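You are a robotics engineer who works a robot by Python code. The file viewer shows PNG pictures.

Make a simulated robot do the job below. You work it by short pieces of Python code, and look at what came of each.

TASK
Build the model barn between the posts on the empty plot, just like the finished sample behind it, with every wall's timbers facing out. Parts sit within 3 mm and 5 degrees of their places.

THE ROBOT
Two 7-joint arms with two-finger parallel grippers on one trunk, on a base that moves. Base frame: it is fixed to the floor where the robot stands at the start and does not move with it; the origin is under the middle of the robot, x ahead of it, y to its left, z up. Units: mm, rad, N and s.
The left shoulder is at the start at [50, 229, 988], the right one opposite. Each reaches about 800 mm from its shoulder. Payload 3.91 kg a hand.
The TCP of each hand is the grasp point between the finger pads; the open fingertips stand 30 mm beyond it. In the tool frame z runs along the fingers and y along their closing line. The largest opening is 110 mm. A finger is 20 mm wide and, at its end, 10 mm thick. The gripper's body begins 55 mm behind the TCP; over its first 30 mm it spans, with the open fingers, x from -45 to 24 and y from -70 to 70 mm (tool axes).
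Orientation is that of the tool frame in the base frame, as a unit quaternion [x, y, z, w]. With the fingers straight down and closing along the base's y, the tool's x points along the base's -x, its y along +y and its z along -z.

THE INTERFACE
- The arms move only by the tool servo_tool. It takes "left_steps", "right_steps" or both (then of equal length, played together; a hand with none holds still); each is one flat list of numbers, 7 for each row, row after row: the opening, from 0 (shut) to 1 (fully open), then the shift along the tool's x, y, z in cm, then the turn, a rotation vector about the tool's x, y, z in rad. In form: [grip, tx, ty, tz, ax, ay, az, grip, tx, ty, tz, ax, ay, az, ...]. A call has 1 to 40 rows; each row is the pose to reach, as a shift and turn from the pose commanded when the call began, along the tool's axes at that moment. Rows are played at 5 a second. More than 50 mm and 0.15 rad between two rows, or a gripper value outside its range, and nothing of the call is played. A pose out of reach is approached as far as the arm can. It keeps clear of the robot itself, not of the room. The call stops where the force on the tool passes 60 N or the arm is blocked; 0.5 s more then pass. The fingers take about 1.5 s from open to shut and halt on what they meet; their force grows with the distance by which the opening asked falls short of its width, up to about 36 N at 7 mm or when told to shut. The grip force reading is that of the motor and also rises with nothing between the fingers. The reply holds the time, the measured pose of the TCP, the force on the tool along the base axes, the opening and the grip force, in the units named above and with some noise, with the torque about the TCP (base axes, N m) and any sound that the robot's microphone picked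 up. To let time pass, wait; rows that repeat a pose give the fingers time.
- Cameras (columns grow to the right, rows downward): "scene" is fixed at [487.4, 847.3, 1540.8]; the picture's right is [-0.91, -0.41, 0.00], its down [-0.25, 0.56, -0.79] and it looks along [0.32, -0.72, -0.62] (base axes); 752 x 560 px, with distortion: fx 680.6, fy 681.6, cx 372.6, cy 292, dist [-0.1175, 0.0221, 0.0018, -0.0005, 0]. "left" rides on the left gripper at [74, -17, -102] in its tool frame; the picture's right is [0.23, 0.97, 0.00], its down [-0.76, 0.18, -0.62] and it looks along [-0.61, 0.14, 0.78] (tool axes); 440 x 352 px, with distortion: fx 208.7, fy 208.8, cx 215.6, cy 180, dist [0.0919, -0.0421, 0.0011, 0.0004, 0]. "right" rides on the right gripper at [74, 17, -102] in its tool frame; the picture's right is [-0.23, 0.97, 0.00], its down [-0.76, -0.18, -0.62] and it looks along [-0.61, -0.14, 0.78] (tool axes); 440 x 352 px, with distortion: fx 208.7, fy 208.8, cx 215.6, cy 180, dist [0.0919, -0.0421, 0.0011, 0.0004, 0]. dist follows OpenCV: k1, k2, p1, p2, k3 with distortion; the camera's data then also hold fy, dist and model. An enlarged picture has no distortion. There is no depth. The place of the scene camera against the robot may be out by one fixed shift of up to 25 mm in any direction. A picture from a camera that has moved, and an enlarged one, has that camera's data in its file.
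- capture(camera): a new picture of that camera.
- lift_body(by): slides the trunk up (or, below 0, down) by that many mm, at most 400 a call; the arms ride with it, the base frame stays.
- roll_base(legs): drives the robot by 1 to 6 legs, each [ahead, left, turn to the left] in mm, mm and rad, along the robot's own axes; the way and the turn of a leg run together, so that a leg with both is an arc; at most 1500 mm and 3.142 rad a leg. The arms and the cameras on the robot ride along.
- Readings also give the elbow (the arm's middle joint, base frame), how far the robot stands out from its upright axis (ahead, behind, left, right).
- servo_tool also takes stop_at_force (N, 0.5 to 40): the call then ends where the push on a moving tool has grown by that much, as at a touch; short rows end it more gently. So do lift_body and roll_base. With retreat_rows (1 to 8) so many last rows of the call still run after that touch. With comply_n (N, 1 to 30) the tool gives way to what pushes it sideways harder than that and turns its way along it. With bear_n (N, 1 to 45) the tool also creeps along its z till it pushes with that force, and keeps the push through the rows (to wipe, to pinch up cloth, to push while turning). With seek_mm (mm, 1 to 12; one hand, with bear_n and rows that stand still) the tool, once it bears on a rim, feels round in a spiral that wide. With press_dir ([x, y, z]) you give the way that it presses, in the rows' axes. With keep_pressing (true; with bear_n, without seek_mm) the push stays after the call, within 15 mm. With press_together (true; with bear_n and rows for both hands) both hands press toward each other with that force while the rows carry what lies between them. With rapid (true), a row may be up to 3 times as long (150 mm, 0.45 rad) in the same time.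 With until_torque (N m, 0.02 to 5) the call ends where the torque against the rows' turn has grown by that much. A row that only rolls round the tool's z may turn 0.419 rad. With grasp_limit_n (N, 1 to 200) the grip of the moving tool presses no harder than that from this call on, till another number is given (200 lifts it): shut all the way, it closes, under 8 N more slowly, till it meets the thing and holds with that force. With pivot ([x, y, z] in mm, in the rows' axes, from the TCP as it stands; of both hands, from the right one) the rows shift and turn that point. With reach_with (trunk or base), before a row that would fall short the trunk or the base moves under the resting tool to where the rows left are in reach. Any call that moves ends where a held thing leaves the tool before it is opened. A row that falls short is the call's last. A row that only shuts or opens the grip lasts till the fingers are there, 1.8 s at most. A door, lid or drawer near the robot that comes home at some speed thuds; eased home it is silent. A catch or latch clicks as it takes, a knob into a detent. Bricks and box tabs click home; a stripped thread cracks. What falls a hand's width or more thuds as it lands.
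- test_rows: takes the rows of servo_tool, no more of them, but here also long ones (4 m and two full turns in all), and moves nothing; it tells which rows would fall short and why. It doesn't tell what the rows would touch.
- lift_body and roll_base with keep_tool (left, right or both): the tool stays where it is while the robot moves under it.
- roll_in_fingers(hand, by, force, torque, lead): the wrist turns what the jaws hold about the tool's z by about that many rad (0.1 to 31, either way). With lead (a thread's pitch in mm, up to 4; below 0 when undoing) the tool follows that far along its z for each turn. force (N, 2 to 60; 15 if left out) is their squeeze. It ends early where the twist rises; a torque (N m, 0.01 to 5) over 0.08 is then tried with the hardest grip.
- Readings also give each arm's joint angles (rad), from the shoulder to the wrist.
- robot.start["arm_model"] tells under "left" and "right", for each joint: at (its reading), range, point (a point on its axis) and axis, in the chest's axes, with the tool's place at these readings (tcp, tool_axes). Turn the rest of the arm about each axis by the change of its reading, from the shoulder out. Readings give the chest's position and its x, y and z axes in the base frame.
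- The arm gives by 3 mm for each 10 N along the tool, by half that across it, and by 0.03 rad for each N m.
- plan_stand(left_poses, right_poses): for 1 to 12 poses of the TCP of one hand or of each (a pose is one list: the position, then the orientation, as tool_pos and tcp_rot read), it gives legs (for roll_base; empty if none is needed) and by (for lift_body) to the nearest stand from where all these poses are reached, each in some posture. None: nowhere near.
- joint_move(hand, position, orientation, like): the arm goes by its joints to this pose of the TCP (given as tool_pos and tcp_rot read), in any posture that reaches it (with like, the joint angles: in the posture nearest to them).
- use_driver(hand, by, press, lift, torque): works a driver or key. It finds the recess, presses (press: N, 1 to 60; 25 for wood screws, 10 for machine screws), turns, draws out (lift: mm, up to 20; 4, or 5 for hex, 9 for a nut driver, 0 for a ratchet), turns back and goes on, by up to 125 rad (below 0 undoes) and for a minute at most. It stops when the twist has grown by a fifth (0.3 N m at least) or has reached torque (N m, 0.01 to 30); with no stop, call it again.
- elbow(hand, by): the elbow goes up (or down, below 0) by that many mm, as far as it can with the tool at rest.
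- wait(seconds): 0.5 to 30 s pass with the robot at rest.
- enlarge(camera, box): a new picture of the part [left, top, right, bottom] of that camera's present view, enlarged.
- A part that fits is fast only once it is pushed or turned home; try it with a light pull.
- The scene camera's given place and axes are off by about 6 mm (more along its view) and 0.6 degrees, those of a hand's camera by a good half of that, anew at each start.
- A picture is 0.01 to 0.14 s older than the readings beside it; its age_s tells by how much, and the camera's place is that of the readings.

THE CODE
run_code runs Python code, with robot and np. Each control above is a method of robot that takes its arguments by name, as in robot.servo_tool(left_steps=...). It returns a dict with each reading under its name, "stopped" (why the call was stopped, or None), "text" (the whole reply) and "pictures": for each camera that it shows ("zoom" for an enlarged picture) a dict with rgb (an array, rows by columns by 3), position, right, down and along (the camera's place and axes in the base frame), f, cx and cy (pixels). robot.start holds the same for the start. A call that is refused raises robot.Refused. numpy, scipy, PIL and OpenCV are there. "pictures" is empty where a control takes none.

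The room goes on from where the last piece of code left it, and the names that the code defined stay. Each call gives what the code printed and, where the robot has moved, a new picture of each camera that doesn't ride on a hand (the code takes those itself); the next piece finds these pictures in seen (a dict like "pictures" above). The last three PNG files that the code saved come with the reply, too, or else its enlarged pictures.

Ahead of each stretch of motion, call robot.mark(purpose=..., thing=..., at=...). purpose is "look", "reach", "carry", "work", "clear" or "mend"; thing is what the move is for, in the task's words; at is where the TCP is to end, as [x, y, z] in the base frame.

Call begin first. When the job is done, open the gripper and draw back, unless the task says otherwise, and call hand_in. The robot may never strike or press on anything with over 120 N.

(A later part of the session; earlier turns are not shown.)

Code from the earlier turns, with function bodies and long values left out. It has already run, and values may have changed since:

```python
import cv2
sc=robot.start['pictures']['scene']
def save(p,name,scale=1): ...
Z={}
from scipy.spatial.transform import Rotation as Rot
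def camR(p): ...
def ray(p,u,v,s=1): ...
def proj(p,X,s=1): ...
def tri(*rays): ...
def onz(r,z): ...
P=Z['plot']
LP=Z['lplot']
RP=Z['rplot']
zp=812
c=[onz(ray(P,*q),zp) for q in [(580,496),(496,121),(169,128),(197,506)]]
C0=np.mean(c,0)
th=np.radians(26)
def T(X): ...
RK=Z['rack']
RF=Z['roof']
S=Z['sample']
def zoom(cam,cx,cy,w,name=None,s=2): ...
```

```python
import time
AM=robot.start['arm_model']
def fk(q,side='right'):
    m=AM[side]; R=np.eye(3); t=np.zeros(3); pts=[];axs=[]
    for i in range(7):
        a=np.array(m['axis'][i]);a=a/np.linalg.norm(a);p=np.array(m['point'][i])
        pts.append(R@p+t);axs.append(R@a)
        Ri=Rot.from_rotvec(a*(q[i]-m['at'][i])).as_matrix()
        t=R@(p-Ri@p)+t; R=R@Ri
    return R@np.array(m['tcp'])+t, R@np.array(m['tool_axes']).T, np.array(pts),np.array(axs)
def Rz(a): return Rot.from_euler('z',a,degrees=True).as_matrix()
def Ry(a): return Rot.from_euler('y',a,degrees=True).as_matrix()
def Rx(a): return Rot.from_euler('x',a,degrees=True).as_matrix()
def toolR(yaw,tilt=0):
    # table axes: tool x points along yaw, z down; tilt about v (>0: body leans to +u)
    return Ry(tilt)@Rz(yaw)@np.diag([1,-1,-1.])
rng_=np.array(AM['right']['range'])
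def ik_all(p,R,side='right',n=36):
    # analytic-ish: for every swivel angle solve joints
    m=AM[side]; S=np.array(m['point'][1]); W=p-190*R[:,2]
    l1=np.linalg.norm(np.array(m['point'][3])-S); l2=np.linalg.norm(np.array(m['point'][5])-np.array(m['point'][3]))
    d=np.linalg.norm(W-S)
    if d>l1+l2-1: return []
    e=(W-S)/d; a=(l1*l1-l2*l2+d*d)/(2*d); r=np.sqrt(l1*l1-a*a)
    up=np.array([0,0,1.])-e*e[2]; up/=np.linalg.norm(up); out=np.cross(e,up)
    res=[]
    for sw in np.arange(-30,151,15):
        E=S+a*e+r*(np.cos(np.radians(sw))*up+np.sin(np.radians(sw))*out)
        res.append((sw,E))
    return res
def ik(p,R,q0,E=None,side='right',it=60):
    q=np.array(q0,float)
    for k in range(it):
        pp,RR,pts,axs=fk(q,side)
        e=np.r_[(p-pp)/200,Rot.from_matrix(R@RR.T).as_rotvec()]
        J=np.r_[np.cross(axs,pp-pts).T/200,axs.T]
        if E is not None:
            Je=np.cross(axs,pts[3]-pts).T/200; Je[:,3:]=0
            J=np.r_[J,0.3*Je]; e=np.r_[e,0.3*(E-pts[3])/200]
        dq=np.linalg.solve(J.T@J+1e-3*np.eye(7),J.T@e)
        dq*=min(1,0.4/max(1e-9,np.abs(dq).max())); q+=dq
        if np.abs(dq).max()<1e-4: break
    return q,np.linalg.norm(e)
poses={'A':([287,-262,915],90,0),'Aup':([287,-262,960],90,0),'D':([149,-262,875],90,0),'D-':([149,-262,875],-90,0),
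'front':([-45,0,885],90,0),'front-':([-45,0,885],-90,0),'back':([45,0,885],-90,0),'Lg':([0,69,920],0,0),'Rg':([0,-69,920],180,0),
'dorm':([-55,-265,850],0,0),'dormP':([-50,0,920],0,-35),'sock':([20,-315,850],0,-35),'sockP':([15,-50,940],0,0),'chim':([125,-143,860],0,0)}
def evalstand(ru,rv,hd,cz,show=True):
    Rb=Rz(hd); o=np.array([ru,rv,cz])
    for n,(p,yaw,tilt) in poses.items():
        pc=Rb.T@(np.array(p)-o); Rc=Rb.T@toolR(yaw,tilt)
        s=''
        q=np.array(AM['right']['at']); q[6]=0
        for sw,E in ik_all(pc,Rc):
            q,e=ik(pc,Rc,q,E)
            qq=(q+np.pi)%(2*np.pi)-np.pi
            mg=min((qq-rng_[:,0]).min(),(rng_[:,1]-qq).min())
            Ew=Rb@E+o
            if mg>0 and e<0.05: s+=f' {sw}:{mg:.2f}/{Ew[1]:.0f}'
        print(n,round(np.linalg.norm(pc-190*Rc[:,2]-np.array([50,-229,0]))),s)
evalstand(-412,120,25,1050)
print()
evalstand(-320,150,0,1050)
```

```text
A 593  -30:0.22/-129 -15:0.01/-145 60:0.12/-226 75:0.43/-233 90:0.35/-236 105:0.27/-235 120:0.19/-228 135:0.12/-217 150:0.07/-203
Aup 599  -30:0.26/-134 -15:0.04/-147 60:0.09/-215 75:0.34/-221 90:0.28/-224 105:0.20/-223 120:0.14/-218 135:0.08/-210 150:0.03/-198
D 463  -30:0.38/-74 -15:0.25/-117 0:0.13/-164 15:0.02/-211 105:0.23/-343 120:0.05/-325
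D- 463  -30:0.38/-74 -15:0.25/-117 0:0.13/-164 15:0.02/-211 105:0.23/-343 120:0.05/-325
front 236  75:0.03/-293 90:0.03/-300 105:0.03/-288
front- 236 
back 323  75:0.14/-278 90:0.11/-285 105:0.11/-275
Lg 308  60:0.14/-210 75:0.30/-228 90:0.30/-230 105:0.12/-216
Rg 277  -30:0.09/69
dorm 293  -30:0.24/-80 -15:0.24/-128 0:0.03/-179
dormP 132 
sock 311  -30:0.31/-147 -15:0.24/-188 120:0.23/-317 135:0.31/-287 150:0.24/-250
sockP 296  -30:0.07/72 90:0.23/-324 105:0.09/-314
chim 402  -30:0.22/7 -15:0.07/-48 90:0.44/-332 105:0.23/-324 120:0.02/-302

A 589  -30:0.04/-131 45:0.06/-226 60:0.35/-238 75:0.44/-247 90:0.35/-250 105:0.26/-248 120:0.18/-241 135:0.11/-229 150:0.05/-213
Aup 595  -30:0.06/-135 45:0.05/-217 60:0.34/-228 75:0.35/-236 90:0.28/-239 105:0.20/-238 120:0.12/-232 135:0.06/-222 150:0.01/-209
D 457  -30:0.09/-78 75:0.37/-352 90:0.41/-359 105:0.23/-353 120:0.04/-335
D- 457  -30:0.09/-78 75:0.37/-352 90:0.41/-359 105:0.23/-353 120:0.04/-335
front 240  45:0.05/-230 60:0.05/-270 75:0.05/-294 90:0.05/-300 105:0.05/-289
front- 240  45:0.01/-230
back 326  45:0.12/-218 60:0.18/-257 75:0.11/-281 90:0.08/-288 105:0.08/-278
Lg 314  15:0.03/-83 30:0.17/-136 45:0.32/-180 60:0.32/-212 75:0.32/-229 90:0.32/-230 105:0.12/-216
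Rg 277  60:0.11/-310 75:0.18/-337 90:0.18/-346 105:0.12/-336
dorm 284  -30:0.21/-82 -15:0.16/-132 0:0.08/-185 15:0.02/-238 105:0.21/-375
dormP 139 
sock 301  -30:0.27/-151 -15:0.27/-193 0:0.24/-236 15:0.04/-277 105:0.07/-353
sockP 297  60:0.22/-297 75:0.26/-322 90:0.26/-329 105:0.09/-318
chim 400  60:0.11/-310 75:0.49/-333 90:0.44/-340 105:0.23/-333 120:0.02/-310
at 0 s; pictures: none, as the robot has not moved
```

```python
poses.update({'dorm':([-55,-265,850],0,35),'dormP':([-40,0,920],0,0),'sock':([20,-315,850],0,0),'sockP':([15,-50,940],0,35),'chimP':([15,-50,960],0,0),'B':([241,-262,915],90,0),'C':([195,-262,875],90,0)})
def evalstand(ru,rv,hd,cz,names=None):
    Rb=Rz(hd); o=np.array([ru,rv,cz]); print('stand',ru,rv,hd,cz,'shoulder',o+Rb@np.array([50,-229,0]))
    for n,(p,yaw,tilt) in poses.items():
        if names and n not in names: continue
        pc=Rb.T@(np.array(p)-o); Rc=Rb.T@toolR(yaw,tilt)
        s=''
        q=np.array(AM['right']['at']); q[6]=0
        for sw,E in ik_all(pc,Rc):
            q,e=ik(pc,Rc,q,E)
            qq=(q+np.pi)%(2*np.pi)-np.pi
            M=np.minimum(qq-rng_[:,0],rng_[:,1]-qq); mg=M.min()
            Ew=Rb@E+o
            if mg>0 and e<0.05 and sw>=30: s+=f' {sw}:{mg:.2f}(j{M.argmin()+1})/{Ew[1]:.0f}'
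        print(' ',n,round(np.linalg.norm(pc-190*Rc[:,2]-np.array([50,-229,0]))),s)
evalstand(-310,200,8,1230)
evalstand(-345,170,15,1200)
def B(p): return np.r_[C0[:2],0]+Rz(np.degrees(th))@np.array(p,float)
def Bq(R): return Rot.from_matrix(Rz(np.degrees(th))@R).as_quat()
pl=[list(map(float,np.r_[B(poses[n][0]),Bq(toolR(*poses[n][1:]))])) for n in ['A','D','front','back','Lg','Rg']]
r=robot.plan_stand(right_poses=pl); print(r['text'])
```

```text
stand -310 200 8 1230 shoulder [-228.62  -19.81 1230.  ]
  A 583  45:0.14(j3)/-208 60:0.47(j3)/-219 75:0.71(j4)/-225 90:0.64(j6)/-226 105:0.54(j6)/-221 120:0.46(j6)/-211 135:0.38(j6)/-196 150:0.23(j5)/-177
  Aup 575  45:0.04(j3)/-214 60:0.37(j3)/-227 75:0.67(j6)/-235 90:0.56(j6)/-237 105:0.46(j6)/-232 120:0.36(j6)/-221 135:0.28(j6)/-205 150:0.21(j6)/-185
  D 478  60:0.17(j3)/-301 75:0.87(j6)/-308 90:0.69(j6)/-305 105:0.52(j6)/-290 120:0.37(j6)/-265 135:0.23(j6)/-232 150:0.13(j6)/-194
  D- 478  60:0.17(j3)/-301 75:0.87(j6)/-308 90:0.69(j6)/-305 105:0.52(j6)/-290 120:0.37(j6)/-265 135:0.23(j6)/-232 150:0.13(j6)/-194
  front 241  75:0.05(j4)/-273 90:0.05(j4)/-288 105:0.05(j4)/-283 120:0.05(j4)/-260 135:0.05(j4)/-220
  front- 241  105:0.05(j4)/-283 120:0.05(j4)/-260 135:0.05(j4)/-220
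  back 315  60:0.10(j3)/-231 75:0.32(j4)/-259 90:0.32(j4)/-270 105:0.32(j4)/-264 120:0.26(j6)/-240 135:0.09(j6)/-201
  Lg 273  60:0.16(j3)/-171 75:0.17(j4)/-207 90:0.17(j4)/-227 105:0.17(j4)/-229 120:0.17(j4)/-214
  Rg 263  75:0.13(j4)/-314 90:0.13(j4)/-316 105:0.13(j4)/-300 120:0.13(j4)/-267
  dorm 436  60:0.57(j6)/-322 75:0.38(j6)/-321 90:0.18(j6)/-308
  dormP 224 
  sock 430  75:0.05(j1)/-326 90:0.34(j1)/-312 105:0.53(j1)/-288 120:0.38(j6)/-257 135:0.23(j6)/-219 150:0.12(j6)/-179
  sockP 379  60:0.12(j3)/-246 75:0.47(j6)/-268 90:0.26(j6)/-275 105:0.04(j6)/-265
  chim 415  60:0.16(j3)/-283 75:0.73(j4)/-296 90:0.71(j6)/-295 105:0.52(j6)/-280 120:0.35(j6)/-251 135:0.20(j6)/-211 150:0.08(j6)/-162
  chimP 258  75:0.11(j4)/-304 90:0.11(j4)/-311 105:0.11(j4)/-299 120:0.08(j6)/-269
  B 543  60:0.34(j3)/-259 75:0.77(j6)/-268 90:0.63(j6)/-268 105:0.50(j6)/-260 120:0.38(j6)/-244 135:0.27(j6)/-221 150:0.19(j6)/-193
  C 515  60:0.35(j3)/-281 75:0.85(j6)/-289 90:0.70(j6)/-287 105:0.54(j6)/-275 120:0.41(j6)/-254 135:0.29(j6)/-226 150:0.20(j6)/-192
stand -345 170 15 1200 shoulder [-237.43  -38.26 1200.  ]
  A 578  45:0.05(j3)/-221 60:0.39(j3)/-235 75:0.69(j6)/-242 90:0.59(j6)/-244 105:0.49(j6)/-239 120:0.39(j6)/-228 135:0.31(j6)/-212 150:0.25(j5)/-192
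  Aup 572  60:0.28(j3)/-240 75:0.62(j6)/-249 90:0.52(j6)/-251 105:0.41(j6)/-247 120:0.31(j6)/-236 135:0.22(j6)/-219 150:0.15(j6)/-198
  D 466  75:0.83(j6)/-326 90:0.64(j6)/-324 105:0.47(j6)/-311 120:0.30(j6)/-287 135:0.16(j6)/-254 150:0.05(j6)/-214
  D- 466  75:0.83(j6)/-326 90:0.64(j6)/-324 105:0.47(j6)/-311 120:0.30(j6)/-287 135:0.16(j6)/-254 150:0.05(j6)/-214
  front 233  105:0.02(j4)/-292 120:0.02(j4)/-272 135:0.00(j6)/-234
  front- 233  75:0.02(j4)/-277 90:0.02(j4)/-294 105:0.02(j4)/-292 120:0.02(j4)/-272 135:0.00(j6)/-234
  back 311  60:0.04(j3)/-237 75:0.31(j4)/-266 90:0.31(j4)/-279 105:0.31(j4)/-273 120:0.19(j6)/-251 135:0.01(j6)/-212
  Lg 276  60:0.16(j3)/-177 75:0.18(j4)/-211 90:0.18(j4)/-229 105:0.18(j4)/-230 120:0.11(j6)/-214
  Rg 256 
  dorm 417  75:0.18(j1)/-342 90:0.14(j6)/-332
  dormP 220 
  sock 410  90:0.13(j1)/-336 105:0.38(j1)/-314 120:0.31(j6)/-283 135:0.15(j6)/-245 150:0.03(j6)/-203
  sockP 376  60:0.02(j3)/-254 75:0.45(j6)/-277 90:0.24(j6)/-285 105:0.03(j6)/-276
  chim 406  75:0.69(j4)/-311 90:0.66(j6)/-312 105:0.46(j6)/-299 120:0.28(j6)/-271 135:0.13(j6)/-231
  chimP 258  90:0.11(j4)/-321 105:0.11(j4)/-311 120:0.02(j6)/-283
  B 537  60:0.20(j3)/-273 75:0.73(j3)/-283 90:0.59(j6)/-285 105:0.45(j6)/-278 120:0.32(j6)/-262 135:0.20(j6)/-239 150:0.12(j6)/-209
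  C 505  60:0.14(j3)/-296 75:0.81(j6)/-306 90:0.65(j6)/-306 105:0.49(j6)/-295 120:0.34(j6)/-275 135:0.22(j6)/-246 150:0.12(j6)/-211
legs: [[375.0, 150.0, 0.0], [0.0, 0.0, 0.524]]
by: 100.0
at 0 s; pictures: scene
```

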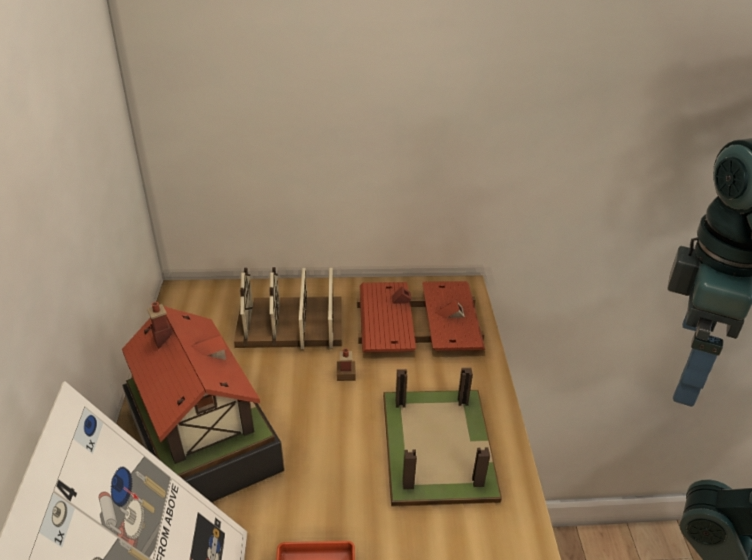

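```python
rs=[robot.capture(camera='right') for i in range(6)]
print(rs[0].keys()); print(rs[0]['text'])
for r in rs: print(r['pictures']['right']['position'],r['pictures']['right']['right']*1000,r.get('right_tool_pos'),r.get('right_tcp_rot'),r.get('t'))
Z['sampleG']=zoom('scene',210,420,124,'sampleG')
Z['sampleR']=zoom('scene',185,345,124,'sampleR')
Z['roof2']=zoom('scene',422,317,130,'roof2')
for n in ['sampleG','sampleR','roof2']: print(n,Z[n]['f'],Z[n]['cx'],Z[n]['cy'])
```

```text
dict_keys(['stopped', 'text', 'taken', 'pictures'])
taken
[ 203.6  -59.7 1191.2] [228.7 973.5   1.2] None None None
[ 203.6  -59.7 1191.2] [228.7 973.5   1.2] None None None
[ 203.6  -59.7 1191.2] [228.7 973.5   1.2] None None None
[ 203.6  -59.7 1191.2] [228.7 973.5   1.2] None None None
[ 203.6  -59.7 1191.2] [228.7 973.5   1.2] None None None
[ 203.6  -59.7 1191.2] [228.7 973.5   1.2] None None None
sampleG 3998.3 1344.9 -480.9
sampleR 4001.1 1492.9 -35.2
roof2 3921.9 89.7 135.9
at 0 s; pictures: sampleG.png, sampleR.png, roof2.png
```

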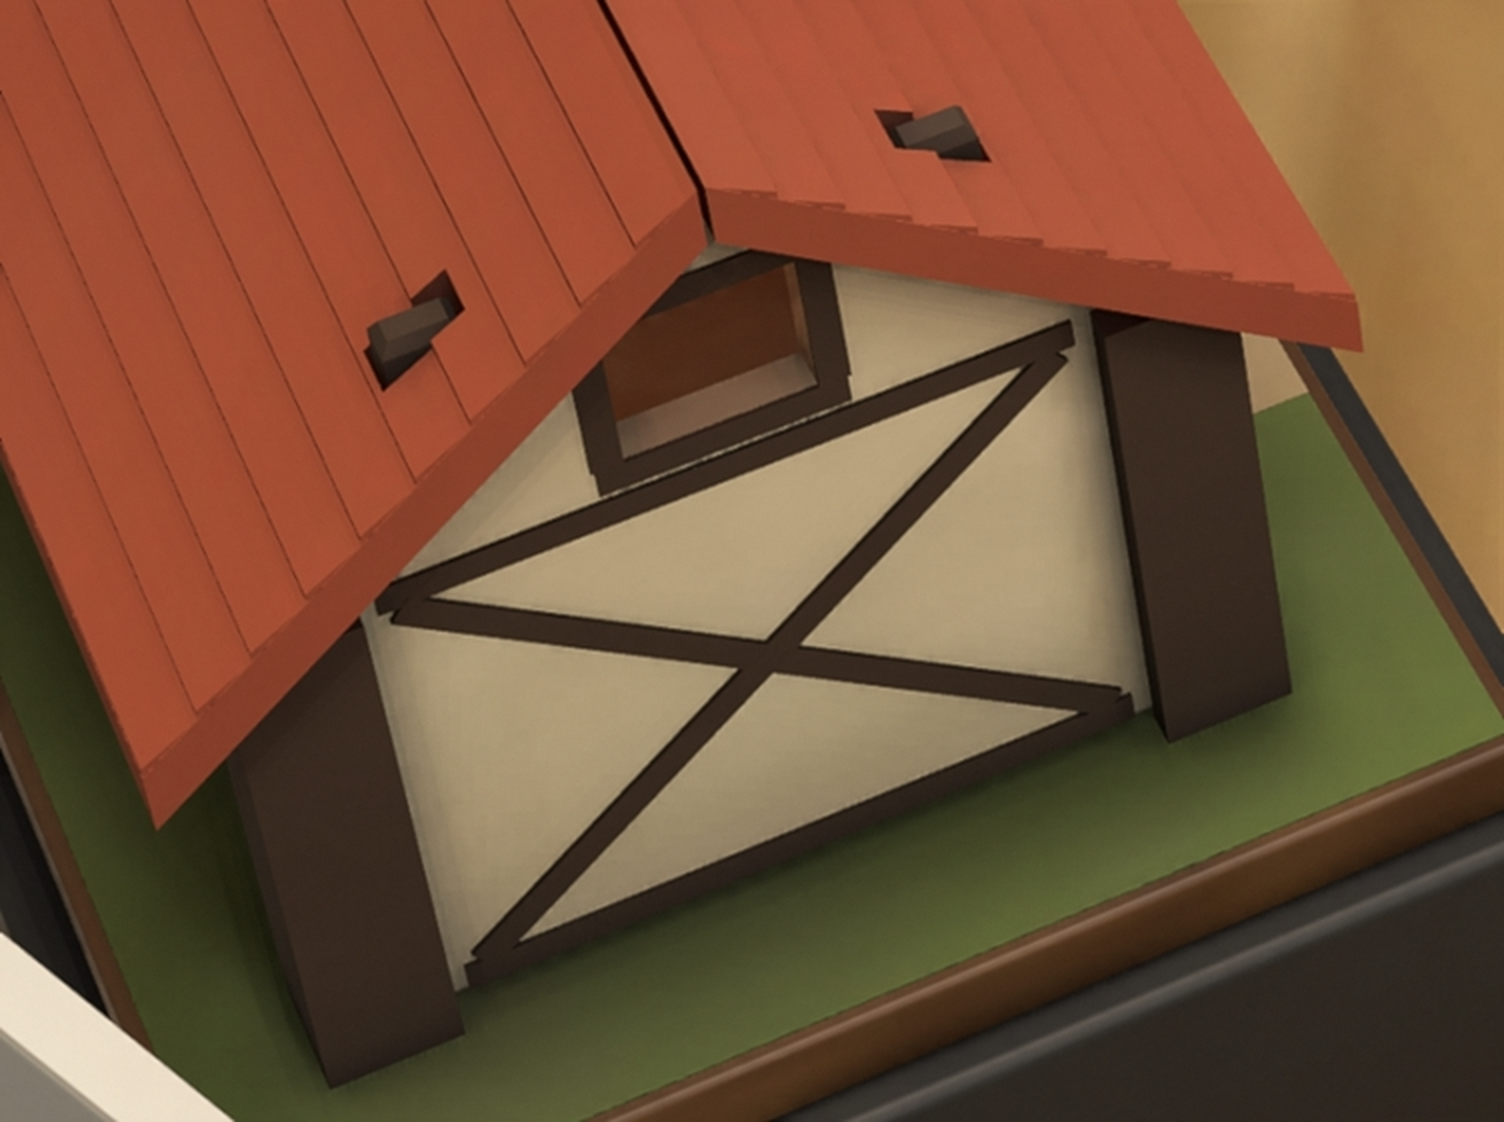

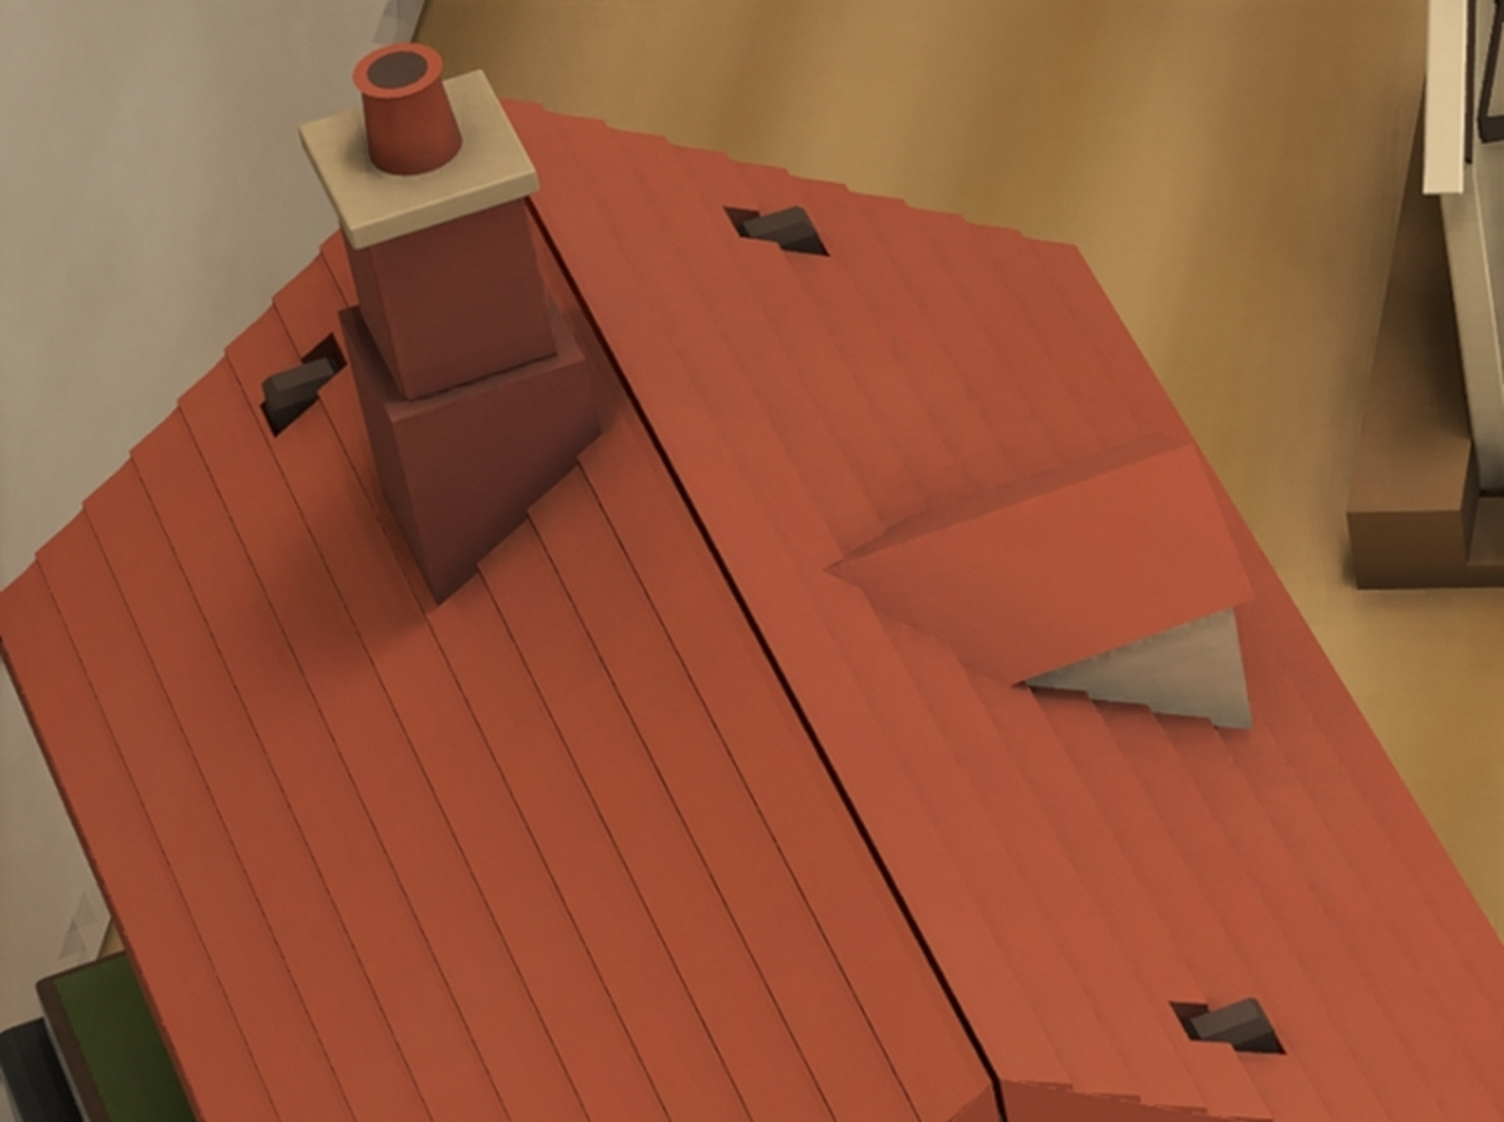

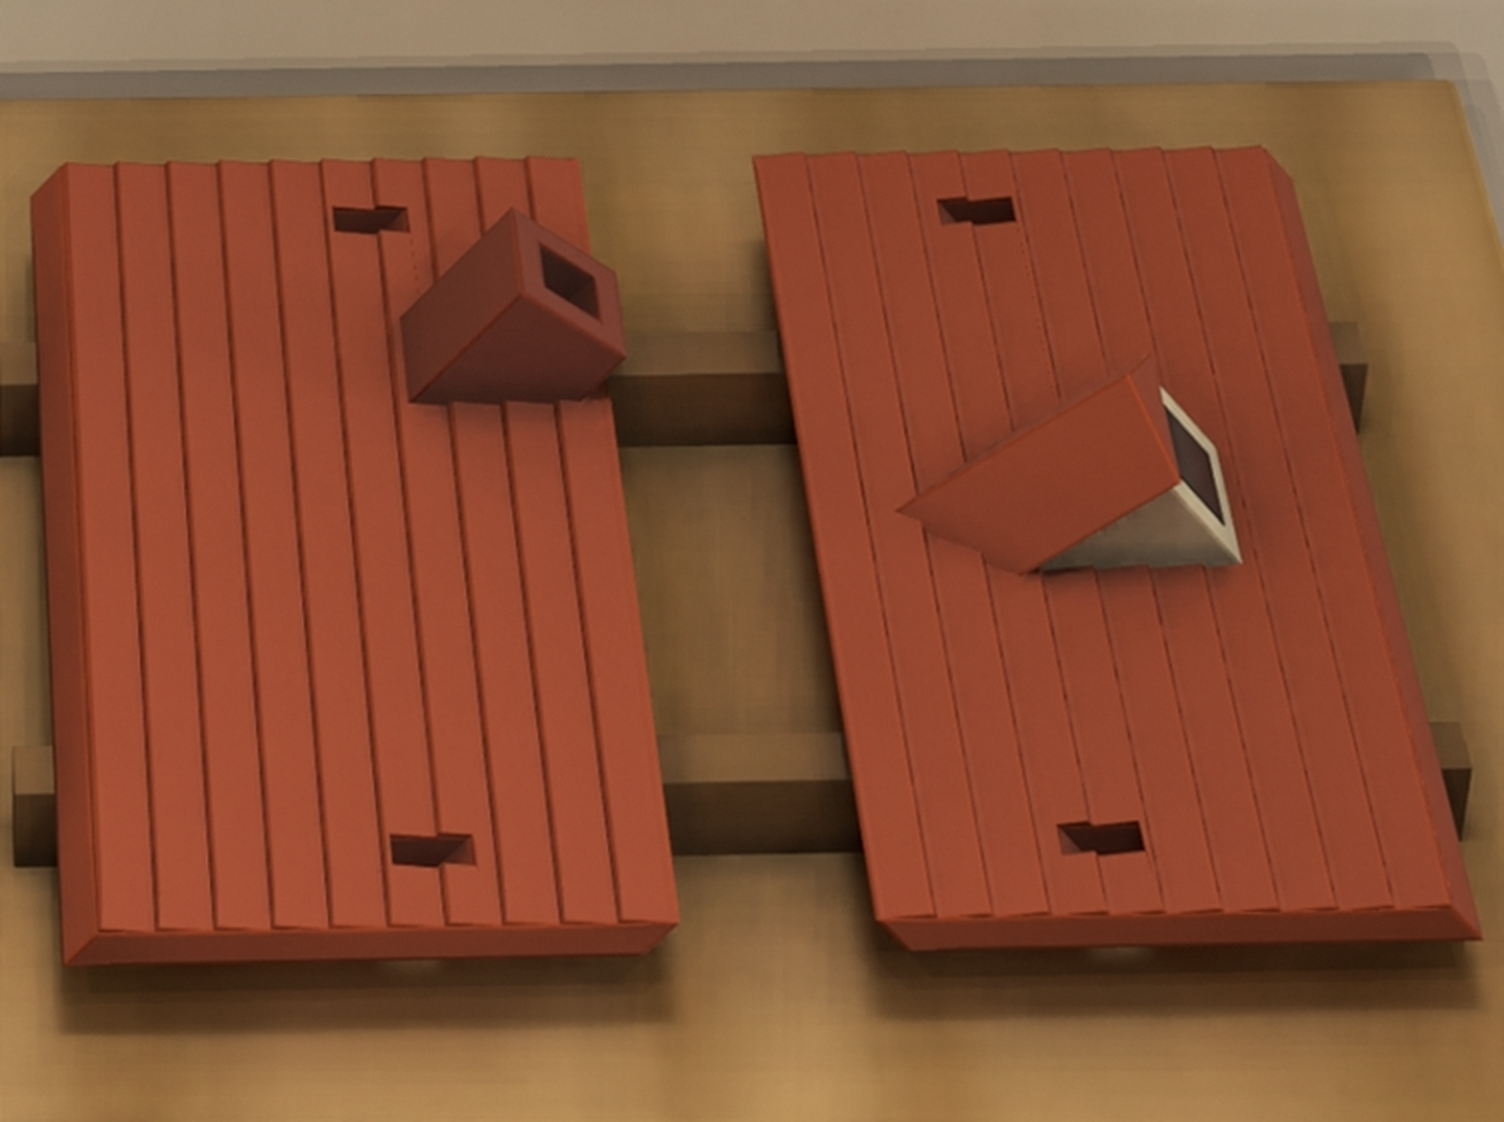

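```python
poses.update({'frontH':([-45,0,955],-90,0),'frontH+':([-45,0,955],90,0),'backH':([45,0,955],-90,0),'LgH':([0,69,985],0,0),'RgH':([0,-69,985],180,0),'RgH0':([0,-69,985],0,0),'LgH180':([0,69,985],180,0)})
def stand_for(us,vs,hd): return np.array([us,vs])-(Rz(hd)@np.array([50,-229,0]))[:2]
s=stand_for(-318,5,6)
evalstand(s[0],s[1],6,1180,['D','D-','C','front','front-','frontH','frontH+','back','backH','dorm','dormP','sock','sockP','chim','chimP'])
s=stand_for(-265,5,6)
evalstand(s[0],s[1],6,1180,['B','A','Rg','RgH','RgH0','Lg','LgH','LgH180'])
```

```text
stand -391.66311285670633 227.5190908759519 6 1180 shoulder [-318.    5. 1180.]
  D 550  60:0.34(j3)/-238 75:0.75(j6)/-247 90:0.62(j6)/-247 105:0.49(j6)/-239 120:0.37(j6)/-225 135:0.27(j6)/-203 150:0.19(j6)/-177
  D- 550  60:0.34(j3)/-238 75:0.75(j6)/-247 90:0.62(j6)/-247 105:0.49(j6)/-239 120:0.37(j6)/-225 135:0.27(j6)/-203 150:0.19(j6)/-177
  front 293  75:0.18(j7)/-257 90:0.24(j4)/-266 105:0.24(j4)/-256 120:0.14(j6)/-229
  front- 293  75:0.18(j7)/-257 90:0.24(j4)/-266 105:0.24(j4)/-256 120:0.14(j6)/-229
  back 378  60:0.15(j3)/-206 75:0.40(j7)/-230 90:0.43(j7)/-238 105:0.38(j6)/-229 120:0.18(j6)/-205 135:0.01(j6)/-167
  dorm 492  60:0.28(j3)/-280 75:0.27(j6)/-285 90:0.10(j6)/-280
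  dormP 287  75:0.22(j4)/-259 90:0.22(j4)/-267 105:0.22(j4)/-258 120:0.07(j6)/-231
  sock 486  75:0.83(j6)/-299 90:0.65(j6)/-294 105:0.49(j6)/-280 120:0.33(j6)/-257 135:0.20(j6)/-228 150:0.09(j6)/-195
  sockP 453  60:0.21(j3)/-202 75:0.28(j6)/-221 90:0.10(j6)/-227
  chim 485  60:0.24(j3)/-232 75:0.71(j3)/-246 90:0.64(j6)/-248 105:0.47(j6)/-237 120:0.31(j6)/-216 135:0.18(j6)/-185 150:0.07(j6)/-146
  chimP 339  75:0.28(j3)/-267 90:0.42(j4)/-275 105:0.25(j6)/-265 120:0.03(j6)/-239
  C 590  45:0.15(j3)/-187 60:0.47(j3)/-196 75:0.63(j4)/-202 90:0.62(j6)/-202 105:0.54(j6)/-198 120:0.46(j6)/-189 135:0.39(j6)/-176 150:0.24(j5)/-160
  frontH 275  75:0.17(j4)/-261 90:0.17(j4)/-270 105:0.17(j4)/-261 120:0.01(j6)/-234
  frontH+ 275  75:0.17(j4)/-261 90:0.17(j4)/-270 105:0.17(j4)/-261 120:0.01(j6)/-234
  backH 365  60:0.10(j3)/-210 75:0.42(j7)/-235 90:0.42(j7)/-243 105:0.27(j6)/-234 120:0.05(j6)/-210
stand -338.66311285670633 227.5190908759519 6 1180 shoulder [-265.    5. 1180.]
  A 618 
  Lg 281  60:0.16(j3)/-181 75:0.20(j4)/-211 90:0.20(j4)/-224 105:0.20(j4)/-219 120:0.07(j6)/-197
  Rg 284  90:0.21(j4)/-295 105:0.21(j4)/-282 120:0.07(j6)/-252
  B 577  45:0.04(j3)/-198 60:0.37(j3)/-211 75:0.66(j6)/-219 90:0.56(j6)/-220 105:0.45(j6)/-216 120:0.36(j6)/-205 135:0.28(j6)/-190 150:0.21(j6)/-170
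  LgH 273  60:0.16(j4)/-190 75:0.16(j4)/-217 90:0.16(j4)/-226 105:0.16(j4)/-217
  RgH 275  90:0.17(j4)/-298 105:0.17(j4)/-288
  RgH0 275  90:0.17(j4)/-298 105:0.17(j4)/-288
  LgH180 273  60:0.16(j4)/-190 75:0.16(j4)/-217 90:0.16(j4)/-226 105:0.16(j4)/-217
at 0 s; pictures: none, as the robot has not moved
```

```python
from scipy.spatial.transform import Slerp
from scipy.interpolate import PchipInterpolator
RT=Rz(np.degrees(th)); OT=np.r_[C0[:2],0]
last=robot.start
LOG=[]
def upd(r):
    global last
    last=r; LOG.append({k:v for k,v in r.items() if k!='pictures'}); return r
def cur(r=None,side='right'):
    r=r or last
    return RT.T@(np.array(r[side+'_tool_pos'])-OT), RT.T@Rot.from_quat(r[side+'_tcp_rot']).as_matrix()
def ypr(R):
    # yaw of tool x, and lean of the body toward +u, +v (deg)
    return np.array([np.degrees(np.arctan2(R[1,0],R[0,0])),np.degrees(np.arcsin(-R[0,2])),np.degrees(np.arcsin(-R[1,2]))])
def show(r=None):
    r=r or last; p,R=cur(r)
    print('t',r['t'],'stop',r['stopped'],'TCP',p,'yaw/lean',ypr(R),'F',RT.T@np.array(r['right_contact_force']),'M',RT.T@np.array(r['right_torque']),'gap',r['right_finger_gap'],'grip',r['right_grip_force'])
    print('   q',np.array(r['right_joint angles']),'elbow',T(r['right_elbow']),'chest',T(r['chest position']))
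    for l in r['text'].split('\n'):
        if any(w in l.lower() for w in ['sound','short','click','thud','stopp','heard']): print('   !',l)
def rows_from(p0,R0,seq):
    out=[]
    for g,p,R in seq:
        out+=[float(np.clip(g,0,1))]+list(map(float,R0.T@(np.array(p)-p0)/10))+list(map(float,Rot.from_matrix(R0.T@R).as_rotvec()))
    return out
def path(W,vmax=36,wmax=0.12,nmin=2):
    # W: rows of [u,v,z,yaw,tilt,gap_mm]; smooth curve through them, eased in and out
    W=np.array(W,float)
    d=np.maximum(np.linalg.norm(np.diff(W[:,:3],axis=0),axis=1)/vmax,np.radians(np.linalg.norm(np.diff(W[:,3:5],axis=0),axis=1))/wmax)
    d=np.maximum(d,1e-3); s=np.r_[0,np.cumsum(d)]
    f=PchipInterpolator(s,W); ss=np.linspace(0,s[-1],400); X=f(ss)
    dd=np.maximum(np.linalg.norm(np.diff(X[:,:3],axis=0),axis=1)/vmax,np.radians(np.linalg.norm(np.diff(X[:,3:5],axis=0),axis=1))/wmax)+1e-9
    L=np.r_[0,np.cumsum(dd)]
    n=max(nmin,int(np.ceil(L[-1]+min(2.5,L[-1]))))
    k=np.arange(n)+0.5; w=np.minimum(1,np.minimum(k,n-k)/2.5); c=np.cumsum(w)/w.sum()*L[-1]
    return f(np.interp(c,L,ss))
robot.mark(purpose='clear',thing='idle left hand, out of the view of the plot',at=[250,280,1005])
p0,R0_=cur(side='left'); p1=T([250,280,1005])
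X=path([[*p0,0,0,110],[*p1,0,0,110]])
rows=rows_from(p0,R0_,[(1,x[:3],R0_) for x in X])
print(robot.test_rows(left_steps=rows)['text'])
r=upd(robot.servo_tool(left_steps=rows)); print(r['text'])
```

```text
every row is in reach
t: 2.0
left_tool_pos: [249.6, 279.0, 1005.3]
left_tcp_rot: [0.0, 1.0, 0.0, 0.001]
left_contact_force: [0.3, 0.4, 0.5]
left_torque: [0.03, -0.02, -0.01]
left_finger_gap: 110.0
left_grip_force: 0.0
left_joint angles: [2.569, 1.272, -1.78, 2.274, -0.843, 1.93, -2.032]
left_elbow: [116.1, 518.8, 1075.5]
right_tool_pos: [277.8, -76.2, 1090.4]
right_tcp_rot: [0.0, 1.0, 0.0, 0.0]
right_contact_force: [0.4, 0.1, 0.6]
right_torque: [0.04, 0.0, 0.0]
right_finger_gap: 110.1
right_grip_force: 0.0
right_joint angles: [2.827, 0.443, -1.986, 1.84, -0.463, 1.581, -1.995]
right_elbow: [144.9, -345.9, 1257.5]
left joints allow a turn about the tool's z of: [1.047, -5.061]
trunk travel left (down, up): [-208.0, 295.0]
robot x, y, heading: [-1.3, 1.2, -0.0]
stands out: [323.0, 295.0, 583.0, 411.0]
chest position: [-0.1, 0.2, 987.4]
chest axes: [[1.0, 0.0, 0.0], [0.0, 1.0, -0.0001], [0.0, 0.0001, 1.0]]
at 2 s; pictures: scene
```

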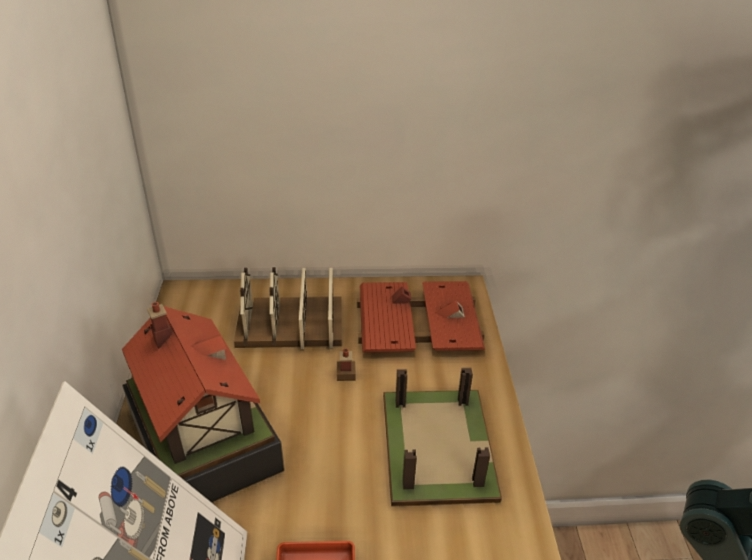

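```python
def leg_to(u,v,hd):
    x,y,h=last['robot x, y, heading']
    ca=np.array(last['chest axes']); h=np.arctan2(ca[0][1],ca[0][0])
    tgt=B([u,v,0])[:2]; dth=th+np.radians(hd)-h
    d=Rz(-np.degrees(h))[:2,:2]@(tgt-np.array([x,y]))
    if abs(dth)>1e-3:
        V=np.array([[np.sin(dth),-(1-np.cos(dth))],[1-np.cos(dth),np.sin(dth)]])/dth; d=np.linalg.solve(V,d)
    return [float(d[0]),float(d[1]),float(dth)]
s=stand_for(-315,5,6)
robot.mark(purpose='reach',thing='front wall of the barn',at=[float(a) for a in B([-105,180,1270])])
r=upd(robot.lift_body(by=180)); show()
lg=leg_to(s[0],s[1],6); print(lg)
r=upd(robot.roll_base(legs=[lg])); show(); print(r['text'])
PIC={}
def snap(cam,name,s=2):
    p=robot.capture(camera=cam)['pictures'][cam]; p['tool']=cur(); PIC[name]=p
    if s: save(p,name+'.png',s)
    return p
snap('right','r1',3);
```

```text
t 4.8 stop None TCP [-485.35 -141.64 1269.1 ] yaw/lean [154.  -0.  -0.] F [0.36 0.27 0.6 ] M [ 0.    0.03 -0.01] gap 110.1 grip 0.2
   q [ 2.83  0.44 -1.99  1.84 -0.46  1.58 -2.  ] elbow [-717.39 -326.31 1441.9 ] chest [-701.41   48.41 1167.5 ]
[281.77327231363114, 232.2067849433926, 0.5585053606381855]
t 7.6 stop None TCP [-101.31  185.19 1270.  ] yaw/lean [-173.84    0.02    0.11] F [-0.44 -0.45  0.3 ] M [ 0.02  0.02 -0.03] gap 110.1 grip 0.0
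   q [ 2.83  0.44 -1.99  1.84 -0.46  1.58 -2.  ] elbow [-199.05  -99.15 1440.1 ] chest [-386.11  229.96 1168.2 ]
t: 7.6
left_tool_pos: [267.0, 670.1, 1187.1]
left_tcp_rot: [-0.278, 0.961, 0.0, 0.0]
left_contact_force: [-0.2, -0.2, -0.2]
left_torque: [0.0, -0.03, 0.01]
left_finger_gap: 110.0
left_grip_force: 0.0
left_joint angles: [2.585, 1.269, -1.798, 2.272, -0.84, 1.927, -2.035]
left_elbow: [23.3, 801.1, 1261.8]
right_tool_pos: [479.7, 386.1, 1270.0]
right_tcp_rot: [-0.277, 0.961, -0.001, 0.0]
right_contact_force: [-0.2, -0.6, 0.3]
right_torque: [0.01, 0.03, -0.03]
right_finger_gap: 110.1
right_grip_force: 0.0
right_joint angles: [2.827, 0.443, -1.986, 1.84, -0.463, 1.581, -1.995]
right_elbow: [516.5, 87.7, 1440.1]
trunk travel left (down, up): [-388.0, 115.0]
robot x, y, heading: [204.4, 300.9, 0.562]
stands out: [323.0, 295.0, 583.0, 411.0]
chest position: [204.1, 301.5, 1168.2]
chest axes: [[0.8459, 0.5333, 0.0002], [-0.5333, 0.8459, 0.0003], [0.0, -0.0004, 1.0]]
at 8 s; pictures: scene, r1.png
```

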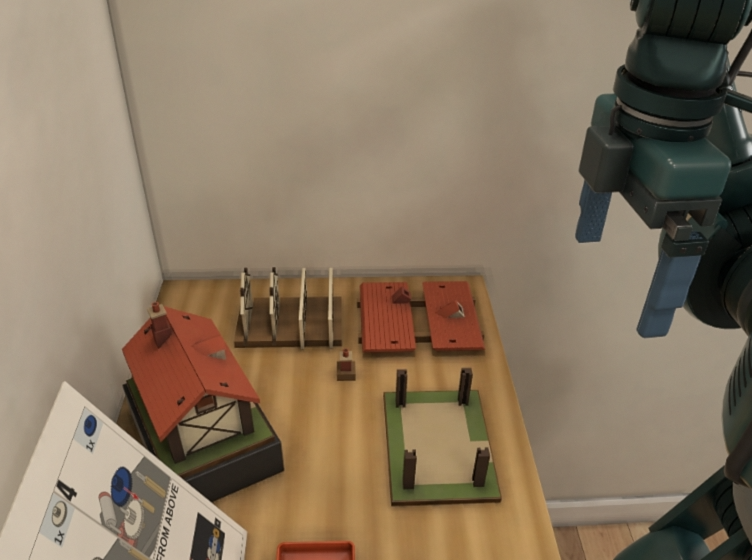

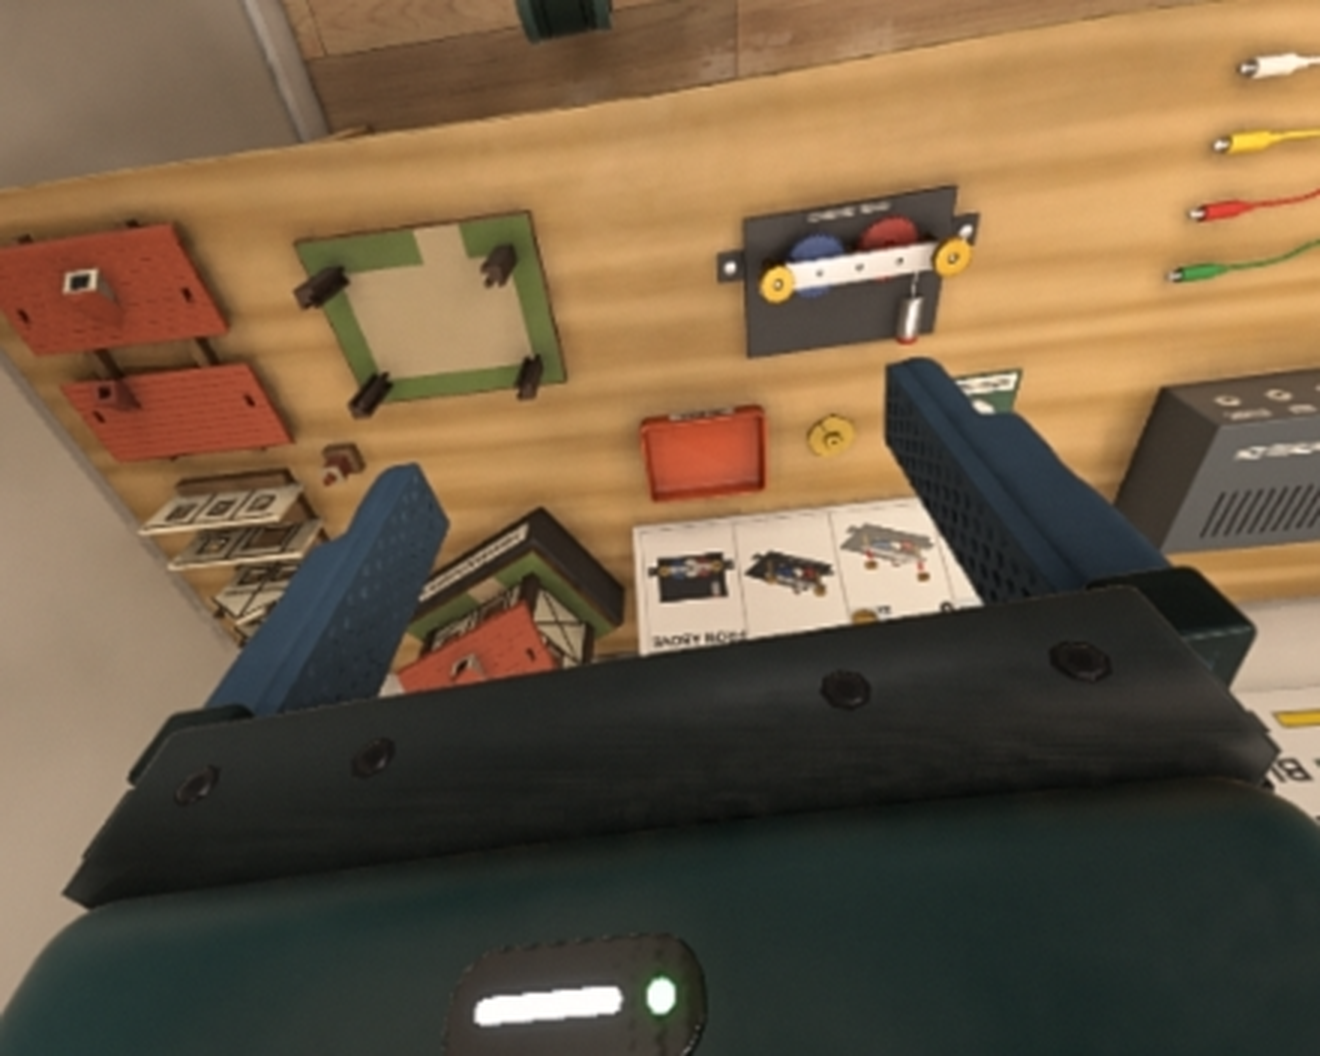

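```python
def zoom(cam,cx,cy,w,name=None,s=2,keep=True):
    asp=560/752 if cam=='scene' else 352/440
    h=w*asp; Wd,Hd=(752,560) if cam=='scene' else (440,352)
    cx=np.clip(cx,w/2,Wd-w/2); cy=np.clip(cy,h/2,Hd-h/2)
    p=robot.enlarge(camera=cam,box=[int(round(cx-w/2)),int(round(cy-h/2)),int(round(cx+w/2)),int(round(cy+h/2))])['pictures']['zoom']
    p['cam']=cam; p['tool']=cur()
    if name:
        PIC[name]=p
        if s: save(p,name+'.png',s)
    return p
for n in Z: 
    Z[n]['cam']={'lplot':'left','rplot':'right'}.get(n,'scene'); Z[n]['tool']=cur(robot.start); PIC[n]=Z[n]
zoom('right',80,182,74,'r1rack',3);zoom('right',170,200,80,'r1sample',3);zoom('right',143,102,104,'r1plot',3);
```

```text
at 8 s; pictures: r1rack.png, r1sample.png, r1plot.png
```

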